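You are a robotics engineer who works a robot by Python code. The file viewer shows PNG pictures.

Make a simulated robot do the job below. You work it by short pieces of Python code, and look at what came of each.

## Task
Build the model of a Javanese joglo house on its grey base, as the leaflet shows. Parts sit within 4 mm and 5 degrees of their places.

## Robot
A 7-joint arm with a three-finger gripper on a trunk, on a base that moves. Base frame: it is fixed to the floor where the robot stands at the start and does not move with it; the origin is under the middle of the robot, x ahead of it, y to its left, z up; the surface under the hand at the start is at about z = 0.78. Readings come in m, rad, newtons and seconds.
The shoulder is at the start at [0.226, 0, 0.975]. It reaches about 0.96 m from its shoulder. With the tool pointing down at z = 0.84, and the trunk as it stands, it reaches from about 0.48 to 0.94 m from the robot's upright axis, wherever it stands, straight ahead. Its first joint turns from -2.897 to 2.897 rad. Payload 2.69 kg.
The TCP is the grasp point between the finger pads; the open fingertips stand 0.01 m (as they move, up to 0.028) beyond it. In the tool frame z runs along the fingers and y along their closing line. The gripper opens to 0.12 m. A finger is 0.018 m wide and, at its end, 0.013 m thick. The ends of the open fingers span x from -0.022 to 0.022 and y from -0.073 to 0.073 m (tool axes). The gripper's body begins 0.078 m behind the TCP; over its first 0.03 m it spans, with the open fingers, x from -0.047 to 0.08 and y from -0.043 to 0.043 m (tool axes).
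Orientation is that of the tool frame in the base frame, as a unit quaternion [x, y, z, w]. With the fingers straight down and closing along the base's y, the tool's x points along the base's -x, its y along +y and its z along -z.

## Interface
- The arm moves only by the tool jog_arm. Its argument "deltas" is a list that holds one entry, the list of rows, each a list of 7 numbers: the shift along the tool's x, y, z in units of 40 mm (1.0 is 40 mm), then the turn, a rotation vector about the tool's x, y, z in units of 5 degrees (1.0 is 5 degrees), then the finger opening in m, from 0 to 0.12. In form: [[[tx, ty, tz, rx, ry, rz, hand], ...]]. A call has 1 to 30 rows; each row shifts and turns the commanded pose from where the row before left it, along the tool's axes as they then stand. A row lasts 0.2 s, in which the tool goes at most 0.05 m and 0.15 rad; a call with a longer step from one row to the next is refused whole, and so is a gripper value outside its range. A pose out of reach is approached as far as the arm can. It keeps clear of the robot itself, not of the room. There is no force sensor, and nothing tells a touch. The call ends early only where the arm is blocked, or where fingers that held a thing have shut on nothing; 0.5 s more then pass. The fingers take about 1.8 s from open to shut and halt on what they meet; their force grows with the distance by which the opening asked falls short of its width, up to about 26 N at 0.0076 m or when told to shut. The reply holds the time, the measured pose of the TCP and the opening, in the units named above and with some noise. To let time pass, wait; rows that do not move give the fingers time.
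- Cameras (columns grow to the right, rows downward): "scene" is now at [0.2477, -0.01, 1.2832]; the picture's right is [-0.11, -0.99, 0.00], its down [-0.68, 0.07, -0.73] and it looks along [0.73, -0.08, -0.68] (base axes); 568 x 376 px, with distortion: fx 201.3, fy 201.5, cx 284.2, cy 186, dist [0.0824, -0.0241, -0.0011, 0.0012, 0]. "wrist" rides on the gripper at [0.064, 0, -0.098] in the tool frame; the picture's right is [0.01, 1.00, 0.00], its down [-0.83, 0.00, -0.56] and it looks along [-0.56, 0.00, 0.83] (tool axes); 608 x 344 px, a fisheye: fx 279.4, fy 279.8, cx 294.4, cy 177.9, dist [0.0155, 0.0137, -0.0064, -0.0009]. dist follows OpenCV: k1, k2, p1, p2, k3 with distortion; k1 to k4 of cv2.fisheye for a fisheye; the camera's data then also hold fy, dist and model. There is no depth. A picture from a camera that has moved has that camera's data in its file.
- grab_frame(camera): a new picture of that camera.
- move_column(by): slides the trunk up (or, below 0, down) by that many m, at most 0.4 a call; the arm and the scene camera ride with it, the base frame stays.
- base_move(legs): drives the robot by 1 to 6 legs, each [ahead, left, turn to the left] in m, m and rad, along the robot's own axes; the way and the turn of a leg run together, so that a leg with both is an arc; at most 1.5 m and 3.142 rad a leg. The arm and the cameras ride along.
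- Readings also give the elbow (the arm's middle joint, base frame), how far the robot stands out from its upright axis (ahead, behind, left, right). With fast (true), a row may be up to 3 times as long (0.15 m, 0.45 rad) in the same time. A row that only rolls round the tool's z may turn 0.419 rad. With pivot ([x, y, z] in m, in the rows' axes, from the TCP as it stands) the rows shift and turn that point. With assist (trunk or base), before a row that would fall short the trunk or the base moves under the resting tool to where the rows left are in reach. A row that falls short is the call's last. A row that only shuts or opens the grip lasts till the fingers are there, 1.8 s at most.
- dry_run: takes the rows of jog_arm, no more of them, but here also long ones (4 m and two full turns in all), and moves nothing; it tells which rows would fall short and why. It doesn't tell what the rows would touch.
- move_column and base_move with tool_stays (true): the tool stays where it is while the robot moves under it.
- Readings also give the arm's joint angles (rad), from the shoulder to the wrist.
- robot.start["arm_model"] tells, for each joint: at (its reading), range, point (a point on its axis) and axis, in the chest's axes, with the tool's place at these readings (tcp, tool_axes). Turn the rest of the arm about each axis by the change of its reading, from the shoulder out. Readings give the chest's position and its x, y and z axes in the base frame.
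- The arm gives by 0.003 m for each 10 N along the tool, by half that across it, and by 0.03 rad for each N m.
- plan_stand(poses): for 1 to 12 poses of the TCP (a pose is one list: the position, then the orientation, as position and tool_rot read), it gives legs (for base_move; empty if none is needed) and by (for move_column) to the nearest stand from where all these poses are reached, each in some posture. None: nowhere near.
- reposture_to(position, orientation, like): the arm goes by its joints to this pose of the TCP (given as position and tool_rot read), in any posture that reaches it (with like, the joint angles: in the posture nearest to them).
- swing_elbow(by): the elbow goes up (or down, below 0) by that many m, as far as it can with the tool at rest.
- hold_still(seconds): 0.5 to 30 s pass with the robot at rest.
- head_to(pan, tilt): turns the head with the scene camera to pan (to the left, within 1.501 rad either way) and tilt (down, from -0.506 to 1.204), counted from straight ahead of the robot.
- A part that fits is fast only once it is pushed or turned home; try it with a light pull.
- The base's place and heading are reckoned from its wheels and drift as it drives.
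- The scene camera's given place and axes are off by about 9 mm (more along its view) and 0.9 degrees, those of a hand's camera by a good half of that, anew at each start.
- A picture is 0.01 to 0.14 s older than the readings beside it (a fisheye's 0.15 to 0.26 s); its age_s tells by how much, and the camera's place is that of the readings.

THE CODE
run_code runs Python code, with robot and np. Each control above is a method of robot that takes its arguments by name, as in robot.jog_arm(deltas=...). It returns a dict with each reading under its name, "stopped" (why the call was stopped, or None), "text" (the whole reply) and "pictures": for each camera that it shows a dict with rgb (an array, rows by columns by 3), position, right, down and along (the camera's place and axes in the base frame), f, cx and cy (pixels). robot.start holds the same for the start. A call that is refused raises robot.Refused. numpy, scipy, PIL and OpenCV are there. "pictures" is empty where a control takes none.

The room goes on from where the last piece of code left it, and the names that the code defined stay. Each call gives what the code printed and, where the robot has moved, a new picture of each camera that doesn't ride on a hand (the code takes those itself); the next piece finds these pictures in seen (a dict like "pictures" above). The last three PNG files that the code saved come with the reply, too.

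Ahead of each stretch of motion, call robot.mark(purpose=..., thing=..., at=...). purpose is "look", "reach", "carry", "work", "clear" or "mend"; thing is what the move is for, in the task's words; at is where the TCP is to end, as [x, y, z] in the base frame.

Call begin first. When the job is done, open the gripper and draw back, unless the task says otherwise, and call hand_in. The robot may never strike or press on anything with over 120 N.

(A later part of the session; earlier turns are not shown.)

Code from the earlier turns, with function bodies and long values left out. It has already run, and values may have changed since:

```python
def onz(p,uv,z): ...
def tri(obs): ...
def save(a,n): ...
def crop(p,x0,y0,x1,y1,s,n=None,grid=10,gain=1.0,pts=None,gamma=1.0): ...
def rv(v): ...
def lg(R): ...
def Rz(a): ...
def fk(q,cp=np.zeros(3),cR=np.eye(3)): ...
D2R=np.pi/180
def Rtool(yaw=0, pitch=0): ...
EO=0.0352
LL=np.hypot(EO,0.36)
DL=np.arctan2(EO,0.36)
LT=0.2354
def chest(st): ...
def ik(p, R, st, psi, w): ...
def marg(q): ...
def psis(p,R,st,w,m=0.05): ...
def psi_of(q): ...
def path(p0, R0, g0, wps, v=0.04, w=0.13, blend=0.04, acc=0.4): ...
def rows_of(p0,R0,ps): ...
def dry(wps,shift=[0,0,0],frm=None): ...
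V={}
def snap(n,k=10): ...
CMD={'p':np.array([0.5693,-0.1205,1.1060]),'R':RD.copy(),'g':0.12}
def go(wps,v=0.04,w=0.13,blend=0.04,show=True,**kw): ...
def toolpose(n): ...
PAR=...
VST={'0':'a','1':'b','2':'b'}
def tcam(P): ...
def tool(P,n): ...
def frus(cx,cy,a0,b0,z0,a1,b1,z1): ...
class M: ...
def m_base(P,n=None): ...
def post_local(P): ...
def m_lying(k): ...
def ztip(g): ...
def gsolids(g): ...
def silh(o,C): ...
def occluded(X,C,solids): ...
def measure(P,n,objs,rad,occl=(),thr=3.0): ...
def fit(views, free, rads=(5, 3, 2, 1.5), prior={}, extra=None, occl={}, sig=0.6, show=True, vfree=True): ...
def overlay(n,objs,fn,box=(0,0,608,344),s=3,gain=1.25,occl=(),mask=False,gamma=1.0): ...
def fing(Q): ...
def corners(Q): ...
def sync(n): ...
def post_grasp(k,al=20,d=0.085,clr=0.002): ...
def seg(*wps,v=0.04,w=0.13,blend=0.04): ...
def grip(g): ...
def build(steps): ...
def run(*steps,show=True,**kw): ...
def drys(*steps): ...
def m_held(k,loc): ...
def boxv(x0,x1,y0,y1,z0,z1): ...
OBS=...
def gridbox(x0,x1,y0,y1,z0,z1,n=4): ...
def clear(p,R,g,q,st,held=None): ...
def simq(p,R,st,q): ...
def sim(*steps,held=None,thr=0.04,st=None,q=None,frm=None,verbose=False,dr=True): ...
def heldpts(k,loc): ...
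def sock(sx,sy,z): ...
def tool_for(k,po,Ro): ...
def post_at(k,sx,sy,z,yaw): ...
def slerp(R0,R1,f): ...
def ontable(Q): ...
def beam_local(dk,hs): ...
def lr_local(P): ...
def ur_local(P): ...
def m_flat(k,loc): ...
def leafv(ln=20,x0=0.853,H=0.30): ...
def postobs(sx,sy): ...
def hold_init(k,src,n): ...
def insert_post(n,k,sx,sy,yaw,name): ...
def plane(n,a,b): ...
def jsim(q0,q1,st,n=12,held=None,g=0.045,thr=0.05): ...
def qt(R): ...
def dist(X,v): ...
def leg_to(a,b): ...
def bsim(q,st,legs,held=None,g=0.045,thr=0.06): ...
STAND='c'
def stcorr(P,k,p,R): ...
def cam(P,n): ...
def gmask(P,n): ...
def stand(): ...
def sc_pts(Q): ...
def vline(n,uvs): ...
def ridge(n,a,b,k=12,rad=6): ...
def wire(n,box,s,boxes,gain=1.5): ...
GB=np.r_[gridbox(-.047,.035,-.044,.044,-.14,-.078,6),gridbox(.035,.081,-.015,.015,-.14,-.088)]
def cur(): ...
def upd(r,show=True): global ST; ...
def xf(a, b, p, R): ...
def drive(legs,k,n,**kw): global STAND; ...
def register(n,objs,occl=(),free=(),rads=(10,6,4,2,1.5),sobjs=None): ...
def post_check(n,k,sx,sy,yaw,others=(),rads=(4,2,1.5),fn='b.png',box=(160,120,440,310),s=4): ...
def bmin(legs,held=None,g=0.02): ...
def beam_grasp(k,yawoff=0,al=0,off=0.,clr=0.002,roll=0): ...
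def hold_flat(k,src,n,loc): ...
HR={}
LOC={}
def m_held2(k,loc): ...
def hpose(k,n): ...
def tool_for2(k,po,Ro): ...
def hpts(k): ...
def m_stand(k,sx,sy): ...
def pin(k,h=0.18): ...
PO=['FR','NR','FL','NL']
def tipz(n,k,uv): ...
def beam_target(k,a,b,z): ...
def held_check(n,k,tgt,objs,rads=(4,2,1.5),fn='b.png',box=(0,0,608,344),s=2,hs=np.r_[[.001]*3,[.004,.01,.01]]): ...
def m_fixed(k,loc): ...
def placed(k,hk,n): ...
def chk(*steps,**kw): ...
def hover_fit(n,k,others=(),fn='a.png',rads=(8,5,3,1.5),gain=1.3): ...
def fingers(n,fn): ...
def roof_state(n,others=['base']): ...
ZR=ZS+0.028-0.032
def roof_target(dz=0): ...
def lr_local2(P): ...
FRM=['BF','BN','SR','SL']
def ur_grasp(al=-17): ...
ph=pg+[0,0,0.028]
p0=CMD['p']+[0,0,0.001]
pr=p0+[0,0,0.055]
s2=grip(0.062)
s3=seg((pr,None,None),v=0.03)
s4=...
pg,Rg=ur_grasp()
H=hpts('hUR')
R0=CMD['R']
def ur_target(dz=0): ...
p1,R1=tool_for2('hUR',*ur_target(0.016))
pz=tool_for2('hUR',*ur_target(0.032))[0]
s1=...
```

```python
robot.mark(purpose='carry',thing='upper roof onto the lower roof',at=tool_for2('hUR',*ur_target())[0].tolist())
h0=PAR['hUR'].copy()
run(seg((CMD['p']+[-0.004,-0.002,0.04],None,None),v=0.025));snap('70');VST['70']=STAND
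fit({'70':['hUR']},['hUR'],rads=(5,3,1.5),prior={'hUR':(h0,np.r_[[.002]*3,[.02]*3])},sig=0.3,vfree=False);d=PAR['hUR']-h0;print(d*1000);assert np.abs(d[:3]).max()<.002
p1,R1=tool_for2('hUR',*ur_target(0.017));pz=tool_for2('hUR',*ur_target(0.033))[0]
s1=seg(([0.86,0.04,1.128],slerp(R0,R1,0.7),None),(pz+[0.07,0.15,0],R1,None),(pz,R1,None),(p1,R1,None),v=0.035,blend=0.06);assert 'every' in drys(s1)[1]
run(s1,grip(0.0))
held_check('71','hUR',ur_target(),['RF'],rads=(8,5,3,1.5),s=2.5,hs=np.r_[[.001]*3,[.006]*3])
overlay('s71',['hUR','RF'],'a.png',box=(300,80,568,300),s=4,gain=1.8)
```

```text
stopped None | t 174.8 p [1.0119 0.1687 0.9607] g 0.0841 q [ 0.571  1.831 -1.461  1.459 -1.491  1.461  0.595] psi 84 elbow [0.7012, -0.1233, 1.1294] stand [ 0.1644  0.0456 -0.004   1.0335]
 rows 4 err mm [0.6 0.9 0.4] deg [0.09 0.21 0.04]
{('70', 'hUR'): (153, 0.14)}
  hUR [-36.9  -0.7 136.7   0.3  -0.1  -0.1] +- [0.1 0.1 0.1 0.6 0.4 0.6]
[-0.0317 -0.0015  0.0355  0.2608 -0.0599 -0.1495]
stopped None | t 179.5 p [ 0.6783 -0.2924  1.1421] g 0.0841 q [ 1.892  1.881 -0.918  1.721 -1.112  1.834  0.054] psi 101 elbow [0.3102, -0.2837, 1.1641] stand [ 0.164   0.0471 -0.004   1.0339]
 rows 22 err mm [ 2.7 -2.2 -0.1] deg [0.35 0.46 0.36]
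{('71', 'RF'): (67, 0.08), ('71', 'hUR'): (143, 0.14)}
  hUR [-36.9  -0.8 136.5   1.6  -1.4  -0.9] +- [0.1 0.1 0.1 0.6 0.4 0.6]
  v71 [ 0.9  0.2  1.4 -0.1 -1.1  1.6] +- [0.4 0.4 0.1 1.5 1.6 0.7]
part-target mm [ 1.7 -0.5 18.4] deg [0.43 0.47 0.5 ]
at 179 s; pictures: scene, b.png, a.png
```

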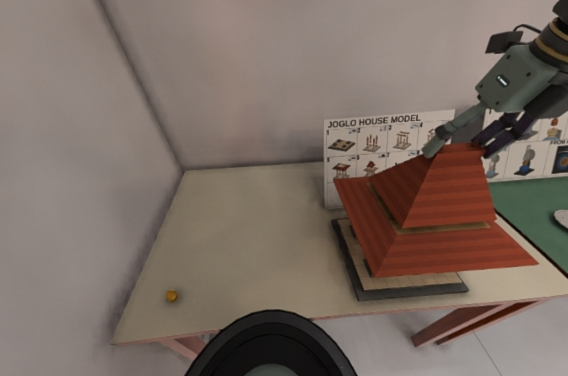

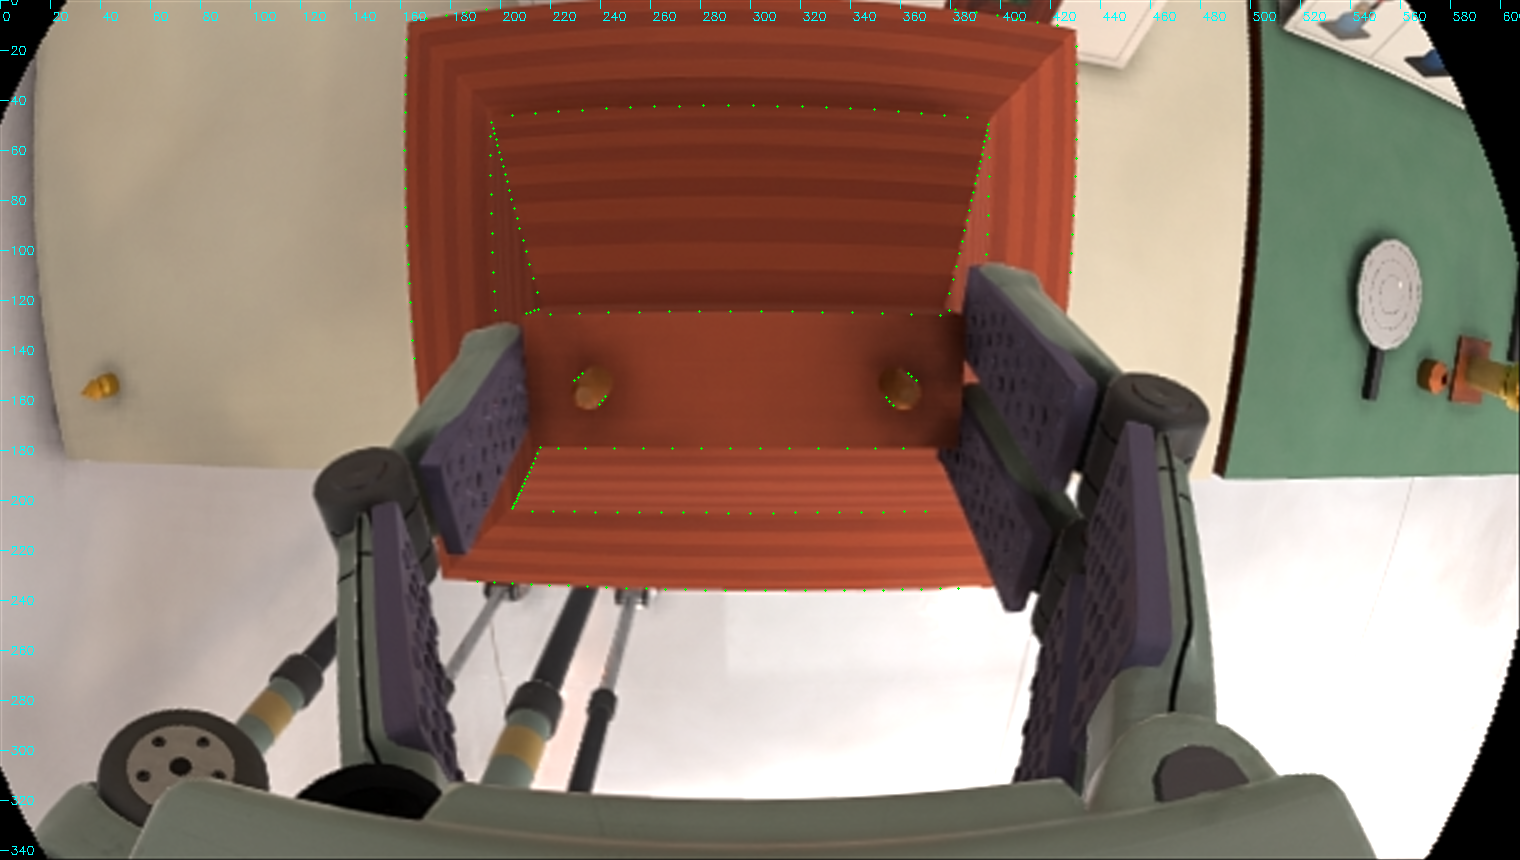

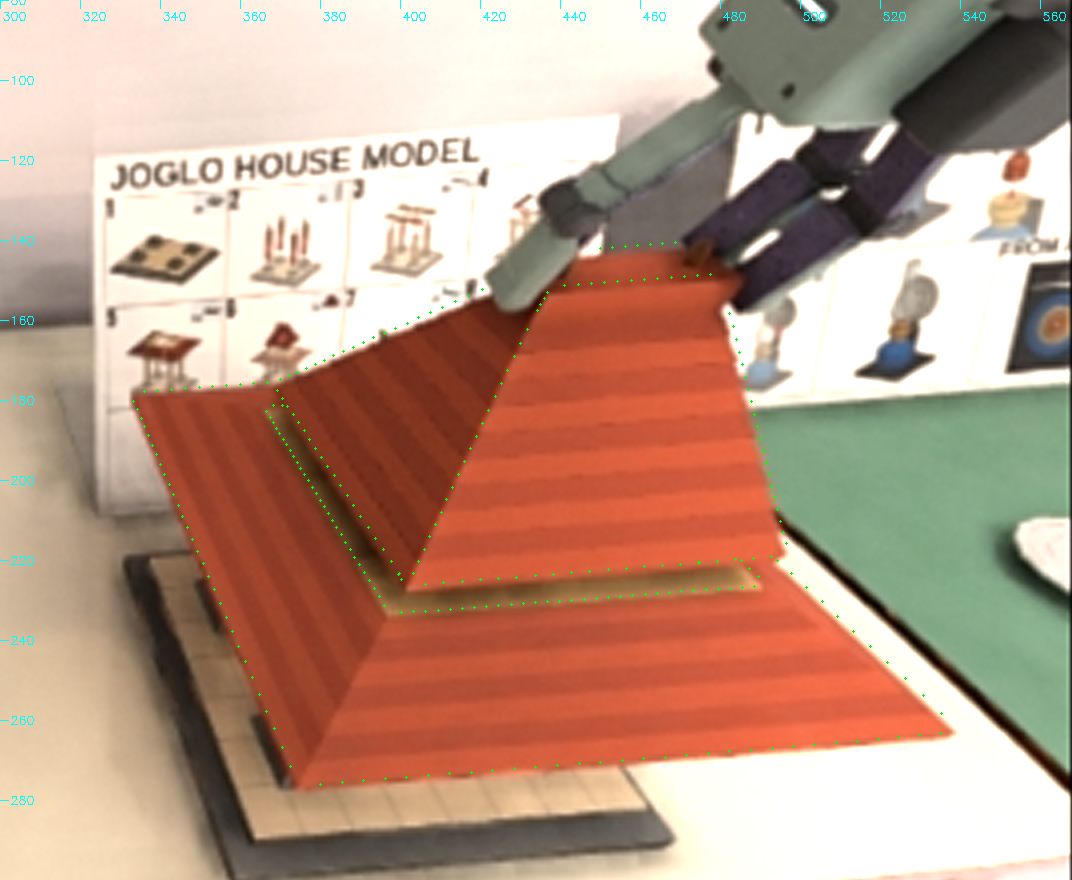

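```python
sync('71');p1,R1=tool_for2('hUR',*ur_target(-0.0015))
run(seg((p1+[0,0,0.014],R1,None),(p1,R1,None),v=0.0045,w=0.01,blend=0.002))
held_check('72','hUR',ur_target(),['RF'],rads=(6,3,1.5),fn=None,hs=np.r_[[.001]*3,[.006]*3])
overlay('s72',['hUR','RF'],'a.png',box=(300,80,568,300),s=4,gain=1.8)
save(np.hstack([crop(V['18'],280,165,330,235,12,grid=10,gain=1.0),crop(V['19'],285,200,335,270,12,grid=10,gain=1.0)]),'b.png')
save(np.hstack([crop(V['6'],520,185,590,265,9,grid=10,gain=1.1),crop(V['11'],520,110,590,190,9,grid=10,gain=1.3)]),'c.png')
```

```text
stopped None | t 181.1 p [ 0.6743 -0.2876  1.1275] g 0.0841 q [ 1.915  1.854 -0.923  1.778 -1.129  1.805  0.077] psi 101 elbow [0.3003, -0.286, 1.1532] stand [ 0.1636  0.0473 -0.0041  1.0342]
 rows 7 err mm [-1.3  2.6  4. ] deg [ 0.17 -0.04 -0.19]
{('72', 'RF'): (99, 0.24), ('72', 'hUR'): (136, 0.13)}
  hUR [-37.3  -0.8 136.7   1.3  -3.7  -0.1] +- [0.1 0.1 0.1 0.6 0.4 0.6]
  v72 [ -5.   -1.5  -2.1  -1.  -20.2   0.5] +- [0.2 0.3 0.1 1.3 1.  0.8]
part-target mm [-3.7  0.6  0.5] deg [ 0.08 -1.09 -0.24]
at 181 s; pictures: scene, a.png, b.png, c.png
```

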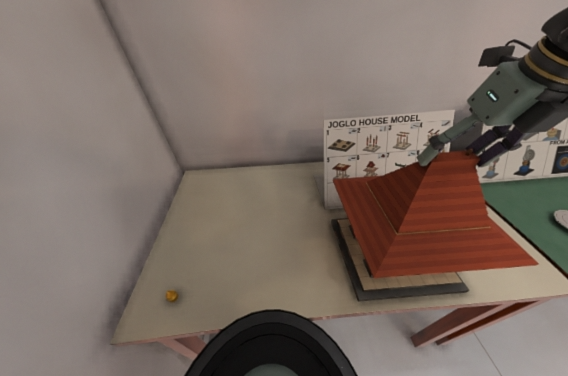

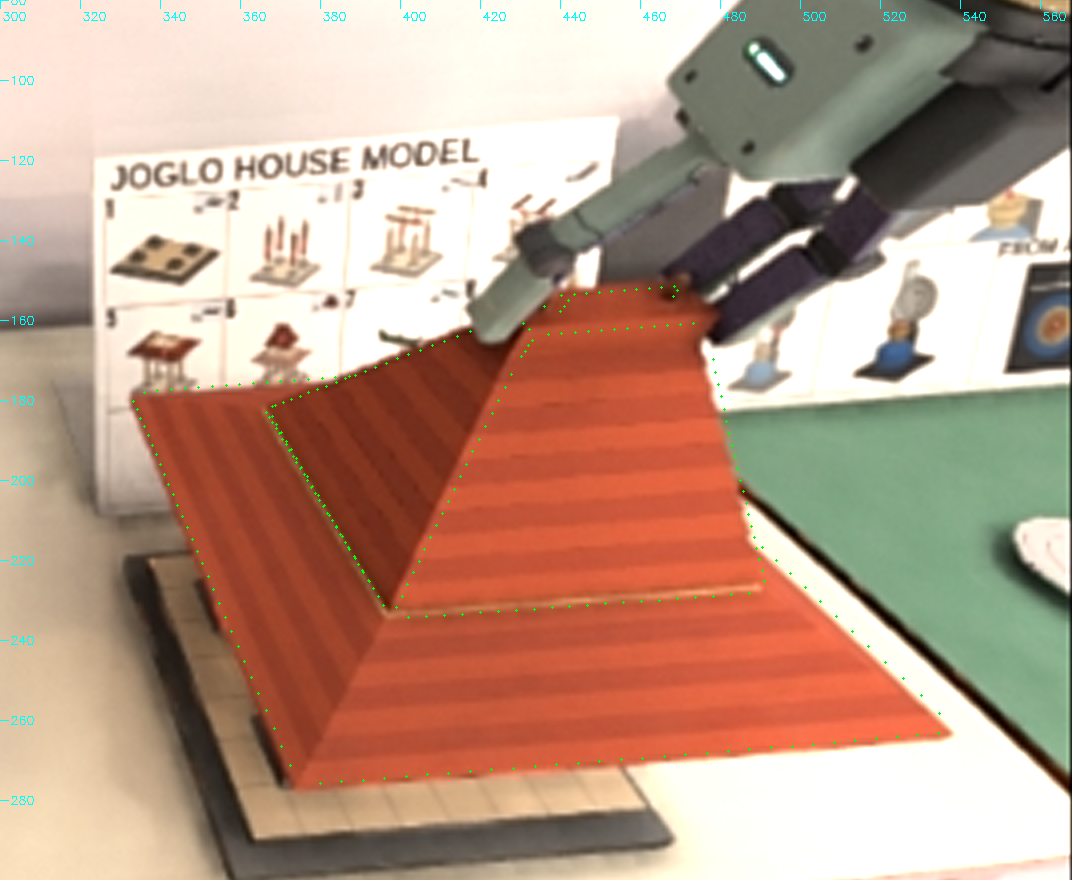

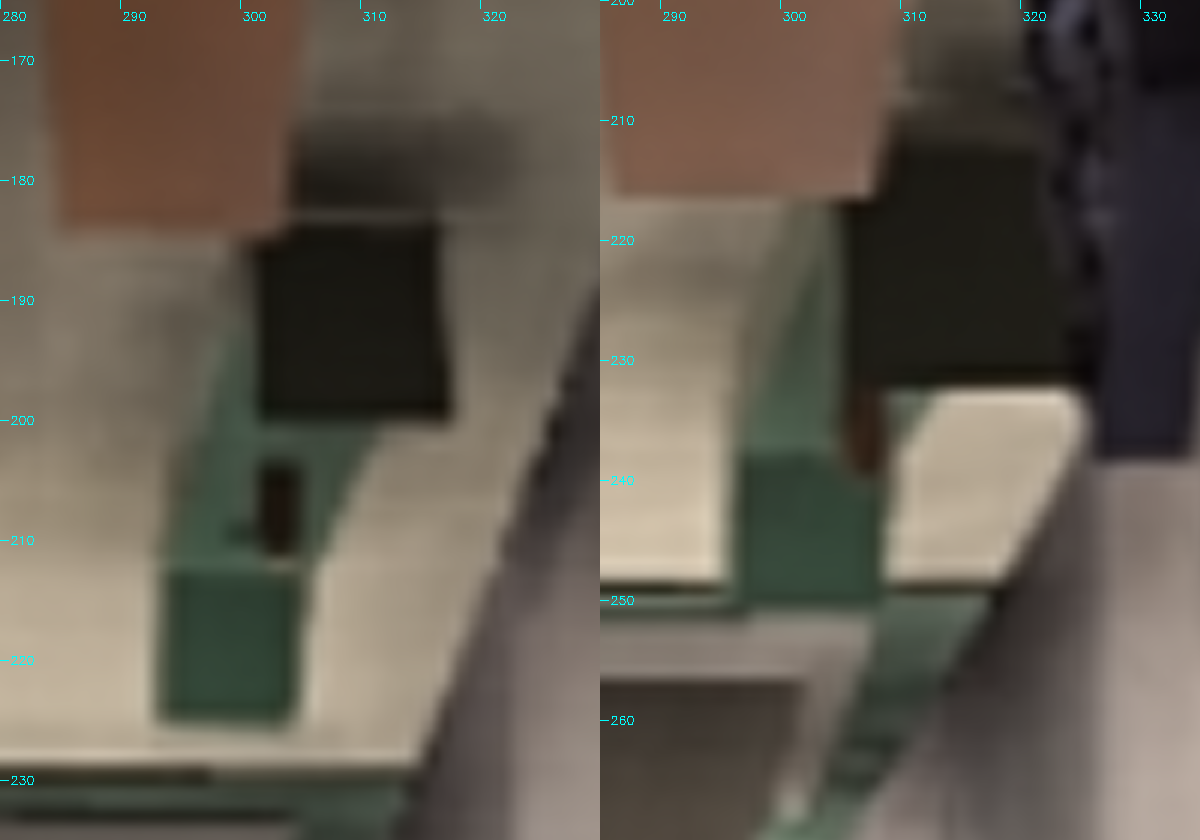

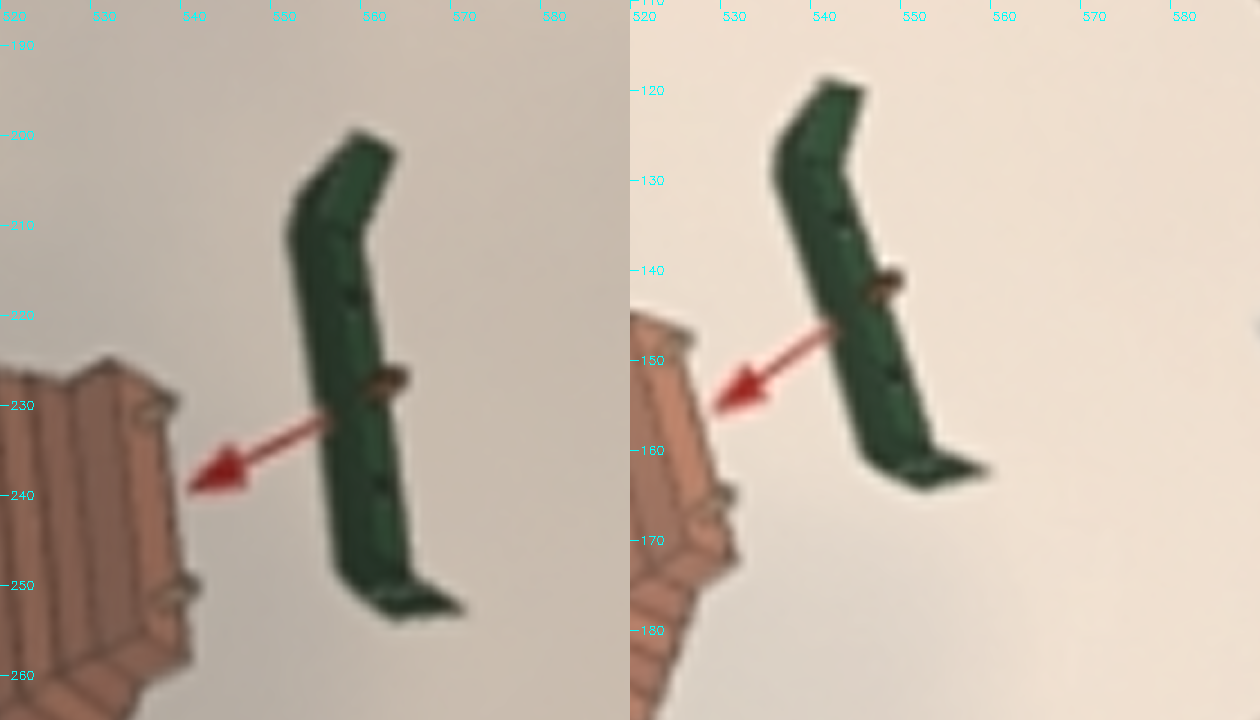

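```python
import inspect
print(CMD, cur(), stand(), STAND)
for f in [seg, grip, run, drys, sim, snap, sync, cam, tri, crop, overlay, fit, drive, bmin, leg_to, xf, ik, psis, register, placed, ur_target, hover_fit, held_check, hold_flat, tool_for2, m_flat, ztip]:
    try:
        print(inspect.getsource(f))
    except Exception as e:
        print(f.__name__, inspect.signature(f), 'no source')
print(OBS.keys())
```

```text
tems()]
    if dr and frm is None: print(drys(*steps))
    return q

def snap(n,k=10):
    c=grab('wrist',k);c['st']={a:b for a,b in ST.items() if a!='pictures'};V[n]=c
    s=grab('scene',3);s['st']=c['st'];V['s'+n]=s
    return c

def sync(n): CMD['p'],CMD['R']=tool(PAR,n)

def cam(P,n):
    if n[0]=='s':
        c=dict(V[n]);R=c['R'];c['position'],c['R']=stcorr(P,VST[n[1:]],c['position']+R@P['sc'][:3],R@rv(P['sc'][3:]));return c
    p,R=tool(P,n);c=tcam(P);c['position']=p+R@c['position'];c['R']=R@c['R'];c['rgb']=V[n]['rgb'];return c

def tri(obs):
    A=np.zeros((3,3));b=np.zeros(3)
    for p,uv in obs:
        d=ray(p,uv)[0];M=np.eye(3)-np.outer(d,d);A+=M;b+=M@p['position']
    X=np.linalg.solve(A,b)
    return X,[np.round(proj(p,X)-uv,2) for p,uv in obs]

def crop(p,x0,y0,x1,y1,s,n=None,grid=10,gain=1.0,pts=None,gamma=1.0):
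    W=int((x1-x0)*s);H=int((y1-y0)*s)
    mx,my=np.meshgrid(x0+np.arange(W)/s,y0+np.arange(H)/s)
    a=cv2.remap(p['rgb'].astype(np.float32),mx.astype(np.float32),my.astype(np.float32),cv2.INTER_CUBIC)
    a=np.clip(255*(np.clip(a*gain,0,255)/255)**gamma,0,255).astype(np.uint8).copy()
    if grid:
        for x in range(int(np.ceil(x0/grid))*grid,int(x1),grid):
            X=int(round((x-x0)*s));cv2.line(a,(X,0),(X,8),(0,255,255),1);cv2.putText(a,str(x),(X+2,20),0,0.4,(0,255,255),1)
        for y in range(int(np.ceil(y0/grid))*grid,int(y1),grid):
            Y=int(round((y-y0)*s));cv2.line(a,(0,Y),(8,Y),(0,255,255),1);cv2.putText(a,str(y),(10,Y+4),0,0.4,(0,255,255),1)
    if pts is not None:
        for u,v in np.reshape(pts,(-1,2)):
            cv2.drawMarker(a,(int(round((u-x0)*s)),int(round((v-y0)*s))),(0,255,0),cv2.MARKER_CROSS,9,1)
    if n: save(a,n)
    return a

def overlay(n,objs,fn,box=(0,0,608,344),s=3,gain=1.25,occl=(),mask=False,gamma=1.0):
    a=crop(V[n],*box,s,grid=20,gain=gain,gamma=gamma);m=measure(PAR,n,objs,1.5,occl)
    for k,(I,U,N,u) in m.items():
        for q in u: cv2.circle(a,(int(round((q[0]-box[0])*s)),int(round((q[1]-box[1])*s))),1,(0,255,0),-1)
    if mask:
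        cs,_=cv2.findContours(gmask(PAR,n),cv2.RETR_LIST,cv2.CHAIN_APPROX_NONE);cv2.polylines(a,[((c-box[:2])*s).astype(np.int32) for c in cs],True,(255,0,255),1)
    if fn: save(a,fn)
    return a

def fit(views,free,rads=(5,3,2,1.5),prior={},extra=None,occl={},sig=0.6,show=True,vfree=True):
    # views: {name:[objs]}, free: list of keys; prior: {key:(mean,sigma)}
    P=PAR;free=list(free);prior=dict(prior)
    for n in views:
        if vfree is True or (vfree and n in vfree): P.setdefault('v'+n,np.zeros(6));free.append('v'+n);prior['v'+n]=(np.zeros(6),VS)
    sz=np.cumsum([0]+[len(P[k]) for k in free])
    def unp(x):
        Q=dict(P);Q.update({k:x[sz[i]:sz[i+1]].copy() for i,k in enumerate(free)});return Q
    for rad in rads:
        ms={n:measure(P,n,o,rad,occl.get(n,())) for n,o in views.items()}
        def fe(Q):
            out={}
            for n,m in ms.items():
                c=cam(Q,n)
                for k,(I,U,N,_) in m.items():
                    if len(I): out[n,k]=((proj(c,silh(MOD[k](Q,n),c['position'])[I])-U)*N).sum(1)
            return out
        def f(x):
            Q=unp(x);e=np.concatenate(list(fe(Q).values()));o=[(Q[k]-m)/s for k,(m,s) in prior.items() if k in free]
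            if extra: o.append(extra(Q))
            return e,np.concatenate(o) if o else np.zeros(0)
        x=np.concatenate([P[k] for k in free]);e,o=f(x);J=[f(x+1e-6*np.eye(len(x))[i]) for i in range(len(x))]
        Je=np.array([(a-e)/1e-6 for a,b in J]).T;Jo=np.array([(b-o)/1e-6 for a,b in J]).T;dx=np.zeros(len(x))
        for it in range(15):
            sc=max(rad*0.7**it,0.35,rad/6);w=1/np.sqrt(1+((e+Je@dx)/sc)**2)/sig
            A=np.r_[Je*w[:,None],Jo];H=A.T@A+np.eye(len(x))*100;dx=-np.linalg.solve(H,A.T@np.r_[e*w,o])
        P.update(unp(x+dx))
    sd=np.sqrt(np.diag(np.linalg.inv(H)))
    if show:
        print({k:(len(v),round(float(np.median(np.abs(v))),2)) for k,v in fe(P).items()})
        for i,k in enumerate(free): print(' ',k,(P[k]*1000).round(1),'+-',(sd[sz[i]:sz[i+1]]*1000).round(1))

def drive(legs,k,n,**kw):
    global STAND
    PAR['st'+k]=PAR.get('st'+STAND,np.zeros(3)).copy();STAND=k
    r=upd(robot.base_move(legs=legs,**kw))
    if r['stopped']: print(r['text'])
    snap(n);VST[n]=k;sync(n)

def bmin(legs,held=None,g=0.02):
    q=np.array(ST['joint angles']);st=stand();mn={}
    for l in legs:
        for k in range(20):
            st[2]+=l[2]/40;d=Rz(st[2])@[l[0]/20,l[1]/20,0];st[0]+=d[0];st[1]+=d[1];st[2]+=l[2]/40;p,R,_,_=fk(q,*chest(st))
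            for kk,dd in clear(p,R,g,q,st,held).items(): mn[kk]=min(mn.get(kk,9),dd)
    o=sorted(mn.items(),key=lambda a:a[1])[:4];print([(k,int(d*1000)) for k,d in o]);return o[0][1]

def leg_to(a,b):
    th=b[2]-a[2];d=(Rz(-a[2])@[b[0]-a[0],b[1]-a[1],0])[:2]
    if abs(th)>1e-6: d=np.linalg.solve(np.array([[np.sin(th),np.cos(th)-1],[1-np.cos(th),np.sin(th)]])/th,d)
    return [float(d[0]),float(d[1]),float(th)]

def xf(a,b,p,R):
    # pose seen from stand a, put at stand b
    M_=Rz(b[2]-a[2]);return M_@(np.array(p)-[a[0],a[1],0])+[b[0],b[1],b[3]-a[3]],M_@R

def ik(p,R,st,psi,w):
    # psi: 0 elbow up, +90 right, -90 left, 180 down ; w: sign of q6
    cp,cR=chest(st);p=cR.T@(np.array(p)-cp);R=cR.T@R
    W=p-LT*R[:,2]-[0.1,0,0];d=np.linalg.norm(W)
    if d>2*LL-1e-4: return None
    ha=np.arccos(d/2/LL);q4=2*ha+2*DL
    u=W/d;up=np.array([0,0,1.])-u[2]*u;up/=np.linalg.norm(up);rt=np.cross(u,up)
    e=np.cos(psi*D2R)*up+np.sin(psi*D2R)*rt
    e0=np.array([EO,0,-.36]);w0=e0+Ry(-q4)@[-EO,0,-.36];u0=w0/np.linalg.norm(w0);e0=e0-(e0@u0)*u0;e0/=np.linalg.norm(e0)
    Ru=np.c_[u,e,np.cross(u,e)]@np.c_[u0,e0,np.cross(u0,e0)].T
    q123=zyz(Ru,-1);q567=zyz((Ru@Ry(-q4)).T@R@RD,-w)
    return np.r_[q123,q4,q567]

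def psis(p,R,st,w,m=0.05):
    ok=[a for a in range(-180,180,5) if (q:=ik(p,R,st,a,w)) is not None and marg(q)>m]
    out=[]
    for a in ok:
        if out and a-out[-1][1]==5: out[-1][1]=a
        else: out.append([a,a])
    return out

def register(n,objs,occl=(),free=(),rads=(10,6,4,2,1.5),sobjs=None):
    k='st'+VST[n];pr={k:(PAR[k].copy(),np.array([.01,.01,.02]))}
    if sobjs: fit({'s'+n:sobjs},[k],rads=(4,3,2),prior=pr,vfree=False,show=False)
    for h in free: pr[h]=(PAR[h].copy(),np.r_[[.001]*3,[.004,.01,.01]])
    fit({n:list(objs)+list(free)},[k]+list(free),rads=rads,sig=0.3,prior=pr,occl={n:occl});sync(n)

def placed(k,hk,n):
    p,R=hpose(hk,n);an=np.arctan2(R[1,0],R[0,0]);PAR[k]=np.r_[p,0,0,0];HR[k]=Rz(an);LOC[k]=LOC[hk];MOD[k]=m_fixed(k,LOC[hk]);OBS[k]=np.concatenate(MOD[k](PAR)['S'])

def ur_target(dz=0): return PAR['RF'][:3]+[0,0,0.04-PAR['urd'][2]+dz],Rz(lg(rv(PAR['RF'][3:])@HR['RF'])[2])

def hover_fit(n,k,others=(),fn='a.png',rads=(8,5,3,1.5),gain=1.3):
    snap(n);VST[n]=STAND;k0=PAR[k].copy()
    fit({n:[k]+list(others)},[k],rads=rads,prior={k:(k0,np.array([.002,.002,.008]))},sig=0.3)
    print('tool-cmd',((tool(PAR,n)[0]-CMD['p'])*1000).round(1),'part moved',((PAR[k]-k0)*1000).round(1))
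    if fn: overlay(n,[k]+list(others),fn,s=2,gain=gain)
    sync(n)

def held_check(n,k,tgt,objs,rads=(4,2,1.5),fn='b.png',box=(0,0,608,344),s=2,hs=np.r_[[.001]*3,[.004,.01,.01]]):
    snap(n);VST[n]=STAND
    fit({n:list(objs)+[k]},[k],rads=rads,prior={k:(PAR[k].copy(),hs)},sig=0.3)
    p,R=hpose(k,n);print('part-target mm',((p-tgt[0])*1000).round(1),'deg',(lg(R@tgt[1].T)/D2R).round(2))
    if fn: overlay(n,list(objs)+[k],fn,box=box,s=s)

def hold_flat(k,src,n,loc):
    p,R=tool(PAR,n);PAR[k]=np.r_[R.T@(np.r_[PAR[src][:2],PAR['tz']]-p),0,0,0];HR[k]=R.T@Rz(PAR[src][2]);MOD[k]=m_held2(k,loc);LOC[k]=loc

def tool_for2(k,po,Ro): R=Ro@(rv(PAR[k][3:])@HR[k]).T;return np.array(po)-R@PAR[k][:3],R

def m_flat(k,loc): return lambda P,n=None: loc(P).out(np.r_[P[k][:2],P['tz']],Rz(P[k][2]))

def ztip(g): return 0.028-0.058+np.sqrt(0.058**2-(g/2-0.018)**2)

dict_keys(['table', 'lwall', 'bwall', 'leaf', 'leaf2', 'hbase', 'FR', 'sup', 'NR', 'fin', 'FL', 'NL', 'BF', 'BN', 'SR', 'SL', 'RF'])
at 181 s; pictures: none, as the robot has not moved
```

```python
print(CMD, cur(), stand(), STAND)
```

```text
{'p': array([ 0.6755, -0.2902,  1.1235]), 'R': array([[ 0.9552,  0.0013,  0.2959],
       [ 0.0029, -1.    , -0.0052],
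       [ 0.2959,  0.0058, -0.9552]]), 'g': np.float64(0.0)} (array([ 0.6743, -0.2876,  1.1275]), array([[ 0.955 , -0.0021,  0.2965],
       [-0.0012, -1.    , -0.0034],
       [ 0.2965,  0.0029, -0.955 ]])) [np.float64(0.1636138570544804), np.float64(0.04734039763352579), np.float64(-0.004068053348378712), np.float64(1.0342)] h
at 181 s; pictures: none, as the robot has not moved
```

```python
crop(V['s72'],0,0,568,376,2.5,'a.png',grid=40)
a=crop(V['18'],260,165,350,260,8,gain=1.4);b=crop(V['19'],260,175,350,270,8,gain=1.4)
save(np.concatenate([a,b],1),'b.png')
crop(V['19'],0,0,608,344,2.5,'c.png',grid=40)
c1,c2=cam(PAR,'18'),cam(PAR,'19')
print(c1['position'],c2['position'])
for u1,u2 in [((301.5,200.3),(305,232.5)),((317.7,200.5),(326,232.3)),((303.2,211.3),(306.8,239.7)),((293,225),(296,250.7)),((304.7,225.3),(308.7,250.7)),((293.3,212.5),(296.3,237.7)),((305.5,212.5),(309,237.7))]:
    print(tri([(c1,np.array(u1)),(c2,np.array(u2))]))
print(onz(c1,np.array([316.5,183.5]),PAR['tz'][0]))
```

```text
[ 1.0888 -0.0894  0.9058] [ 1.0885 -0.1222  0.8647]
(array([ 1.0993, -0.3961,  0.8074]), [array([-0.44,  0.01]), array([ 0.5 , -0.01])])
(array([ 1.1191, -0.3952,  0.8077]), [array([ 0.54, -0.1 ]), array([-0.62,  0.12])])
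(array([ 1.1037, -0.457 ,  0.8036]), [array([-0.39,  0.01]), array([ 0.44, -0.01])])
(array([ 1.0906, -0.5258,  0.8072]), [array([-0.1, -0. ]), array([ 0.11, -0.  ])])
(array([ 1.1093, -0.5301,  0.8067]), [array([-0.2 ,  0.01]), array([ 0.22, -0.01])])
(array([ 1.0909, -0.5081,  0.7914]), [array([-0.08,  0.  ]), array([ 0.09, -0.  ])])
(array([ 1.1092, -0.5066,  0.7917]), [array([-0.47,  0.01]), array([ 0.52, -0.02])])
[ 1.1195 -0.4159  0.7788]
at 181 s; pictures: a.png, b.png, c.png
```

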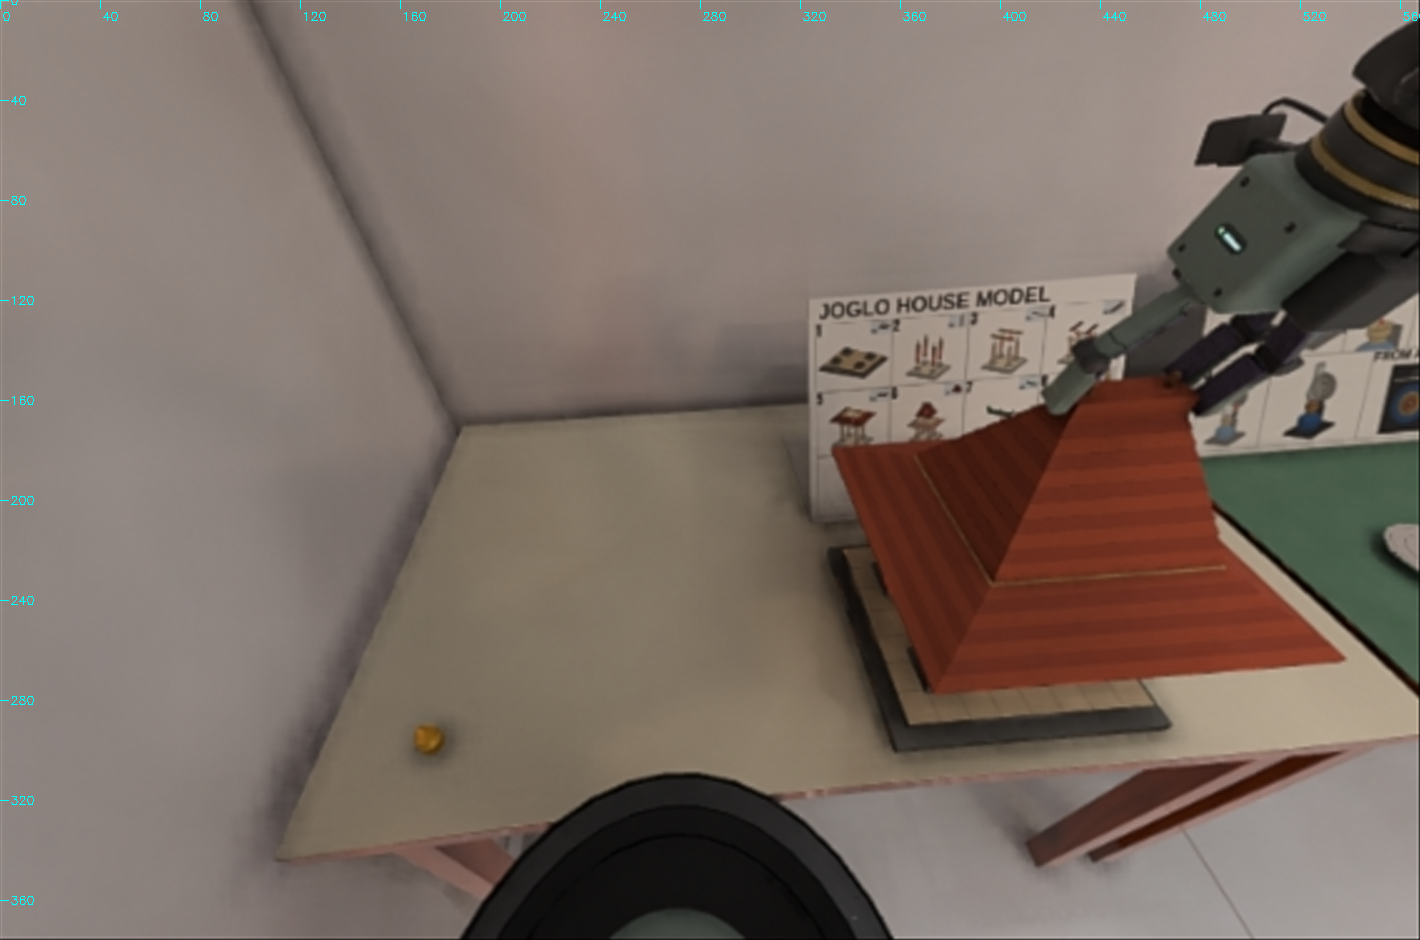

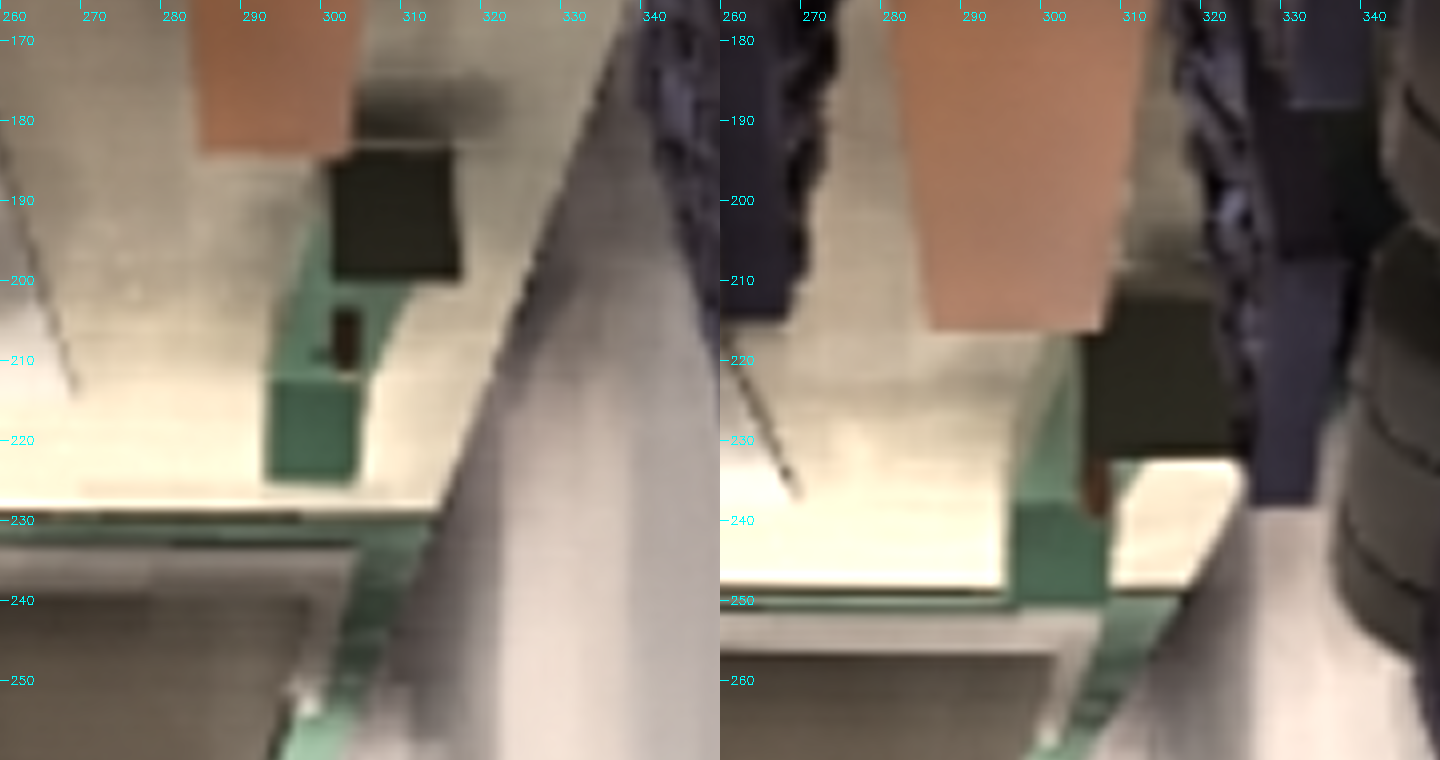

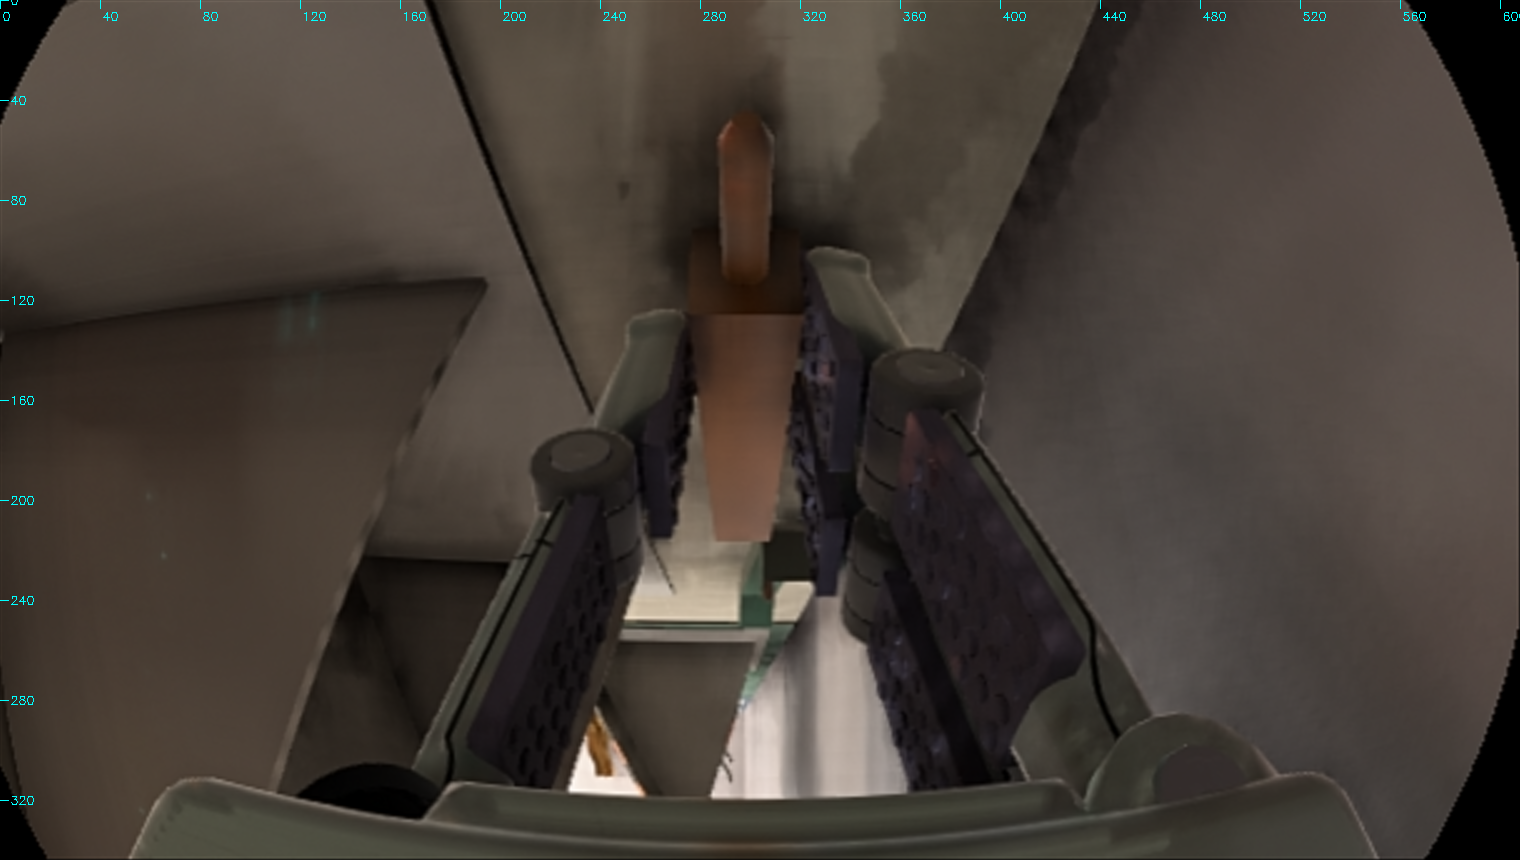

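```python
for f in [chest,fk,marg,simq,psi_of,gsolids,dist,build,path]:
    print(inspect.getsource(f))
print(LT,LL,EO,DL,chest(stand()))
print(robot.start['arm_model'])
print(GB.min(0),GB.max(0),len(GB));print(GB)
for k in ['leaf','leaf2','sup','bwall','RF','fin']: print(k,OBS[k].round(3).tolist())
```

```text
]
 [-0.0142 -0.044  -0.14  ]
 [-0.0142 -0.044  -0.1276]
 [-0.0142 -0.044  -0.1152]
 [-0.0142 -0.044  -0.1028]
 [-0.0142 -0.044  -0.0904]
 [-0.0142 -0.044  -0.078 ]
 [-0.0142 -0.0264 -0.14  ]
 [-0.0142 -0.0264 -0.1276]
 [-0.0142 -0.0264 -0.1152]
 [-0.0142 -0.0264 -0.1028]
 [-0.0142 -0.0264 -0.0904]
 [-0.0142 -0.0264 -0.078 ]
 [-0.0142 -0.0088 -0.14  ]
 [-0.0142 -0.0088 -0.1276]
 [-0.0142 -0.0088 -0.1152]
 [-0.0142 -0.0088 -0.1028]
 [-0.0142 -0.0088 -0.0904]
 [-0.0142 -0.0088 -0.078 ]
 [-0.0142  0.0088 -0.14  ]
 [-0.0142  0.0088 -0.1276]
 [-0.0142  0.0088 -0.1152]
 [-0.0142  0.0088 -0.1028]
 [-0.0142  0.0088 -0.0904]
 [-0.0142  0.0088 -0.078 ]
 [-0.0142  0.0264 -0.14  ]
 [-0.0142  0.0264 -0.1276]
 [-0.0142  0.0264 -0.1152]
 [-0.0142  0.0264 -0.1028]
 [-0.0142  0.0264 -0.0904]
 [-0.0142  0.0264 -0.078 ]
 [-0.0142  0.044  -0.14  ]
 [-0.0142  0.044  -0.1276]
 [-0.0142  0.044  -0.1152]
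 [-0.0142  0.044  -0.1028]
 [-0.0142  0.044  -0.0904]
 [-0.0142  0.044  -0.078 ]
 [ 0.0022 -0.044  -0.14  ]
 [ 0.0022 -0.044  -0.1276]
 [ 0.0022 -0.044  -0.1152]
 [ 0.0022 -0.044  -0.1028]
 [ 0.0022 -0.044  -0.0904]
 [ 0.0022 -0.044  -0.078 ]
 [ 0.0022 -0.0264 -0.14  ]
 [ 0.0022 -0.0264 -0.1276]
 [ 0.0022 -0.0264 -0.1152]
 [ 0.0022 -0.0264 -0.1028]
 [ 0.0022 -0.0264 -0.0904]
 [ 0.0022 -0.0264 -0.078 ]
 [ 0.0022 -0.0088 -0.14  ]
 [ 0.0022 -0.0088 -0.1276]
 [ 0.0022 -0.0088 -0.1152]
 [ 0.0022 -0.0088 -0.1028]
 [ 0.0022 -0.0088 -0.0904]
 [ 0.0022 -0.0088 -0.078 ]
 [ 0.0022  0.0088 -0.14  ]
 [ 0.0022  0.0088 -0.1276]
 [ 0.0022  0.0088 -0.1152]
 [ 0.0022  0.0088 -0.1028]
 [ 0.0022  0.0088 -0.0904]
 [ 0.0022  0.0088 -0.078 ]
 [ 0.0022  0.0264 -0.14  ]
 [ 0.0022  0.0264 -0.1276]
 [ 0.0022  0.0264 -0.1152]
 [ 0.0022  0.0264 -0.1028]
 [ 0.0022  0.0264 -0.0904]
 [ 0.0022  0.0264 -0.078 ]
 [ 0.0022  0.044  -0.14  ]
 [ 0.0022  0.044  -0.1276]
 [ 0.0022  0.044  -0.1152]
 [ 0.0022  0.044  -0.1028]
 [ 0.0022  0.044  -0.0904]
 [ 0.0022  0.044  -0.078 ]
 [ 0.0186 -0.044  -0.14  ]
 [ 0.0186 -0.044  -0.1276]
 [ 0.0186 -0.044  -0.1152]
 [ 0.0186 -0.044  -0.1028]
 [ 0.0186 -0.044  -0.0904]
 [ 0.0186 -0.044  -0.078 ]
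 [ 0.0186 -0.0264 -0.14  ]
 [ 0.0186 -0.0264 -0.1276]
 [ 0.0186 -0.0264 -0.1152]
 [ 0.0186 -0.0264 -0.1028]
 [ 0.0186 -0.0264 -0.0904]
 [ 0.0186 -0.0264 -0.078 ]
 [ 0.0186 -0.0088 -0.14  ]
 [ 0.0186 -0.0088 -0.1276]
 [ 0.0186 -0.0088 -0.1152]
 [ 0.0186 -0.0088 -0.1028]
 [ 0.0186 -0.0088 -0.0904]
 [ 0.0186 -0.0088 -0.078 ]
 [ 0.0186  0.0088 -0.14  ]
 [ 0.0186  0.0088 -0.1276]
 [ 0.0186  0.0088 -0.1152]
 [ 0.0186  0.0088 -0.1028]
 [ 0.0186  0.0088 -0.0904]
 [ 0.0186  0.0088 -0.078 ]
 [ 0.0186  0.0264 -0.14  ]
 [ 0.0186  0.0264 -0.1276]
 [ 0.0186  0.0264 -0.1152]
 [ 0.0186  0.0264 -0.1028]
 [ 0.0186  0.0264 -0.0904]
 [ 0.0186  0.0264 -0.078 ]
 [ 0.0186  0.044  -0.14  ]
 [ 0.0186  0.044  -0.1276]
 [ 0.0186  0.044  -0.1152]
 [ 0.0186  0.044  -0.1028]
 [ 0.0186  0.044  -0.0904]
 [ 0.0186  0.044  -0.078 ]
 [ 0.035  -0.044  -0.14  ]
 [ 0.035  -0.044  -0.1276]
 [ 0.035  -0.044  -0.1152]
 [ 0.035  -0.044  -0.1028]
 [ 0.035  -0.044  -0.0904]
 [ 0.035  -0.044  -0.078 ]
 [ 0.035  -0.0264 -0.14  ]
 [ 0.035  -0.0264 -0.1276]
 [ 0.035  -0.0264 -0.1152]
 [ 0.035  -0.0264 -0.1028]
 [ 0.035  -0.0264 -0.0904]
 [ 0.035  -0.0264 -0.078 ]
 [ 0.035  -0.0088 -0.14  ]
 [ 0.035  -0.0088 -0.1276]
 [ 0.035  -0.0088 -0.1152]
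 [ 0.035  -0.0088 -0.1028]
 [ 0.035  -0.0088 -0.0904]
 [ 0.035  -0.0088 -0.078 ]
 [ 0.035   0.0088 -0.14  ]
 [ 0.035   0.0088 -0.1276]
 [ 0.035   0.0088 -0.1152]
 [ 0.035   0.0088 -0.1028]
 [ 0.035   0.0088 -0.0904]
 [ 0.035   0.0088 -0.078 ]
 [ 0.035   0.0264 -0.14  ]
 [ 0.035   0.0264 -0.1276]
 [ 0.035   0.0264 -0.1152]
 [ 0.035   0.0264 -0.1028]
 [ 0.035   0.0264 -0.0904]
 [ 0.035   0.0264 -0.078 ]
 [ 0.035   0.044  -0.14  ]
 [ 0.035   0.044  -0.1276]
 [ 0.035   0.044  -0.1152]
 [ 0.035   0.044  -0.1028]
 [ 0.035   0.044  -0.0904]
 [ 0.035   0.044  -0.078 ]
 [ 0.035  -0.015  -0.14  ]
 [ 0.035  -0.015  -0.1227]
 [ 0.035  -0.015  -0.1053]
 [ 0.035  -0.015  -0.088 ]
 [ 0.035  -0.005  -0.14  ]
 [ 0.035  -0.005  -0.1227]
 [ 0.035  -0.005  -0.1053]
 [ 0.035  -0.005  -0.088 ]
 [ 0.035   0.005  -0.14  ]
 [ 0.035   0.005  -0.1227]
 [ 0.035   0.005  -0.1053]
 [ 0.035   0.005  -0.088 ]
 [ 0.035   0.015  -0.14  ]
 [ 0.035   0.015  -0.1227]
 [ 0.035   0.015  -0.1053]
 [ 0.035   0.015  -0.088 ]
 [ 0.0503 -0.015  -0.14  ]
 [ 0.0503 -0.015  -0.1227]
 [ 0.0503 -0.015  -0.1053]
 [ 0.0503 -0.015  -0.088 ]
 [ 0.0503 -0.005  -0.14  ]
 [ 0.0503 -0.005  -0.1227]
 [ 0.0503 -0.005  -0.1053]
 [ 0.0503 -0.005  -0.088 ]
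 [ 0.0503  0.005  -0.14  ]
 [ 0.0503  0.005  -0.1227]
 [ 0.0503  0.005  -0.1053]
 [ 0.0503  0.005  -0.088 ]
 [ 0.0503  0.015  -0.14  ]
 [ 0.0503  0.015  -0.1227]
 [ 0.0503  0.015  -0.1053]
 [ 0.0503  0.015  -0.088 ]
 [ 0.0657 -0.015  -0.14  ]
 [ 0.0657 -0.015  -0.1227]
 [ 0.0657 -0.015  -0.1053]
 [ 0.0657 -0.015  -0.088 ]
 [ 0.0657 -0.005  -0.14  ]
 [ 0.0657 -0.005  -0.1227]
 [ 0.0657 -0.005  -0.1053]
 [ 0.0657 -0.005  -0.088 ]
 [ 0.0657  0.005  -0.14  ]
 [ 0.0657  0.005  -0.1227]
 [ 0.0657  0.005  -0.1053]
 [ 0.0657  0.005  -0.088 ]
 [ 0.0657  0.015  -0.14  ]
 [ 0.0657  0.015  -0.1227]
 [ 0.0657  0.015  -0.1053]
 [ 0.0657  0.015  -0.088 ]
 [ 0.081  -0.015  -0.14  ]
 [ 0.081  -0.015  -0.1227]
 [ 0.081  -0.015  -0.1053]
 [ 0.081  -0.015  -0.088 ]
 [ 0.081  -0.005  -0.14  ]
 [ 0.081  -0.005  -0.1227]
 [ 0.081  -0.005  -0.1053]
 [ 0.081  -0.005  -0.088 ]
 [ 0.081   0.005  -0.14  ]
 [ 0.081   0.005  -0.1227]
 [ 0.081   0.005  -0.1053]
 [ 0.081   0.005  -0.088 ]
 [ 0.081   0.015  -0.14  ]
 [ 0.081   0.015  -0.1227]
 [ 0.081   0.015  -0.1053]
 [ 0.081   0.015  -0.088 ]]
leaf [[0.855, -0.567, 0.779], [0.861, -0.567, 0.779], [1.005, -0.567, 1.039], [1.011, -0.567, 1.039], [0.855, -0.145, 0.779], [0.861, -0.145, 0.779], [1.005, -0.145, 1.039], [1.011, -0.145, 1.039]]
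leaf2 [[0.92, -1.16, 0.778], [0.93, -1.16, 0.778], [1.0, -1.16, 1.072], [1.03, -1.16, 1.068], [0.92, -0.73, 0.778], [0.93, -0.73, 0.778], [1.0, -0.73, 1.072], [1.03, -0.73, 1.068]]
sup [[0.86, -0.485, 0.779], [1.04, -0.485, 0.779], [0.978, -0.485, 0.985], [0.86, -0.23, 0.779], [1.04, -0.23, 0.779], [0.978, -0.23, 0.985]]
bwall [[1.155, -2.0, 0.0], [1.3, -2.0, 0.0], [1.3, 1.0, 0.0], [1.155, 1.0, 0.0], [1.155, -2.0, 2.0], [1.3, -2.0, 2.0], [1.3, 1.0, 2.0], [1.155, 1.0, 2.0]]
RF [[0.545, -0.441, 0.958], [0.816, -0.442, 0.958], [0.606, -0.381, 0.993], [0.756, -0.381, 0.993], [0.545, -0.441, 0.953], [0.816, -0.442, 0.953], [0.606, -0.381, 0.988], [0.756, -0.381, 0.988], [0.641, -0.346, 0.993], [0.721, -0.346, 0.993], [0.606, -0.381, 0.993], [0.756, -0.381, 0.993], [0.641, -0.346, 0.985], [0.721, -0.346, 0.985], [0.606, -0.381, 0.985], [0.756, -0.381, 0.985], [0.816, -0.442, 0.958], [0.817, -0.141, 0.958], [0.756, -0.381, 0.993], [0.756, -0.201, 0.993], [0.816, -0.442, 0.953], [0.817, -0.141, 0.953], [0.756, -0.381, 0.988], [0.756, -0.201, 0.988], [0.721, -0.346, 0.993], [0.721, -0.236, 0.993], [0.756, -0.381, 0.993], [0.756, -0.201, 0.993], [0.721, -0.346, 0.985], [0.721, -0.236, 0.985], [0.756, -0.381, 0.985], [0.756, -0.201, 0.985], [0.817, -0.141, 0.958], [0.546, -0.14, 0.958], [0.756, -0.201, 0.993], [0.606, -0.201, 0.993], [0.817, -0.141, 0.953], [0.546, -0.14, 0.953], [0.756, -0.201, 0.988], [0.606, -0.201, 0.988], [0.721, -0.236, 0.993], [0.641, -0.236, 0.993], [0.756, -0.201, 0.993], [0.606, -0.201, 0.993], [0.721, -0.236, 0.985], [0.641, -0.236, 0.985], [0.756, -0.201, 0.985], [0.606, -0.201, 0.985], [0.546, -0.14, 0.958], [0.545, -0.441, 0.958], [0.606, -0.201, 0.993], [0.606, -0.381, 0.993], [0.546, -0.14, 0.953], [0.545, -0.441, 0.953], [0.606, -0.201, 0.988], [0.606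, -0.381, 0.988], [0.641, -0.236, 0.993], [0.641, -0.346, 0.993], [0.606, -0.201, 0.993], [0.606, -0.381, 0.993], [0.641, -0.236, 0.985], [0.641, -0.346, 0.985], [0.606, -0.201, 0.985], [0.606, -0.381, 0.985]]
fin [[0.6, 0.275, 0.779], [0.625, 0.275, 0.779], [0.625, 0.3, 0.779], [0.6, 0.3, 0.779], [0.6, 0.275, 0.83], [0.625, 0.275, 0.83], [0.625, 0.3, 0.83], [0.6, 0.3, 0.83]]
at 181 s; pictures: none, as the robot has not moved
```

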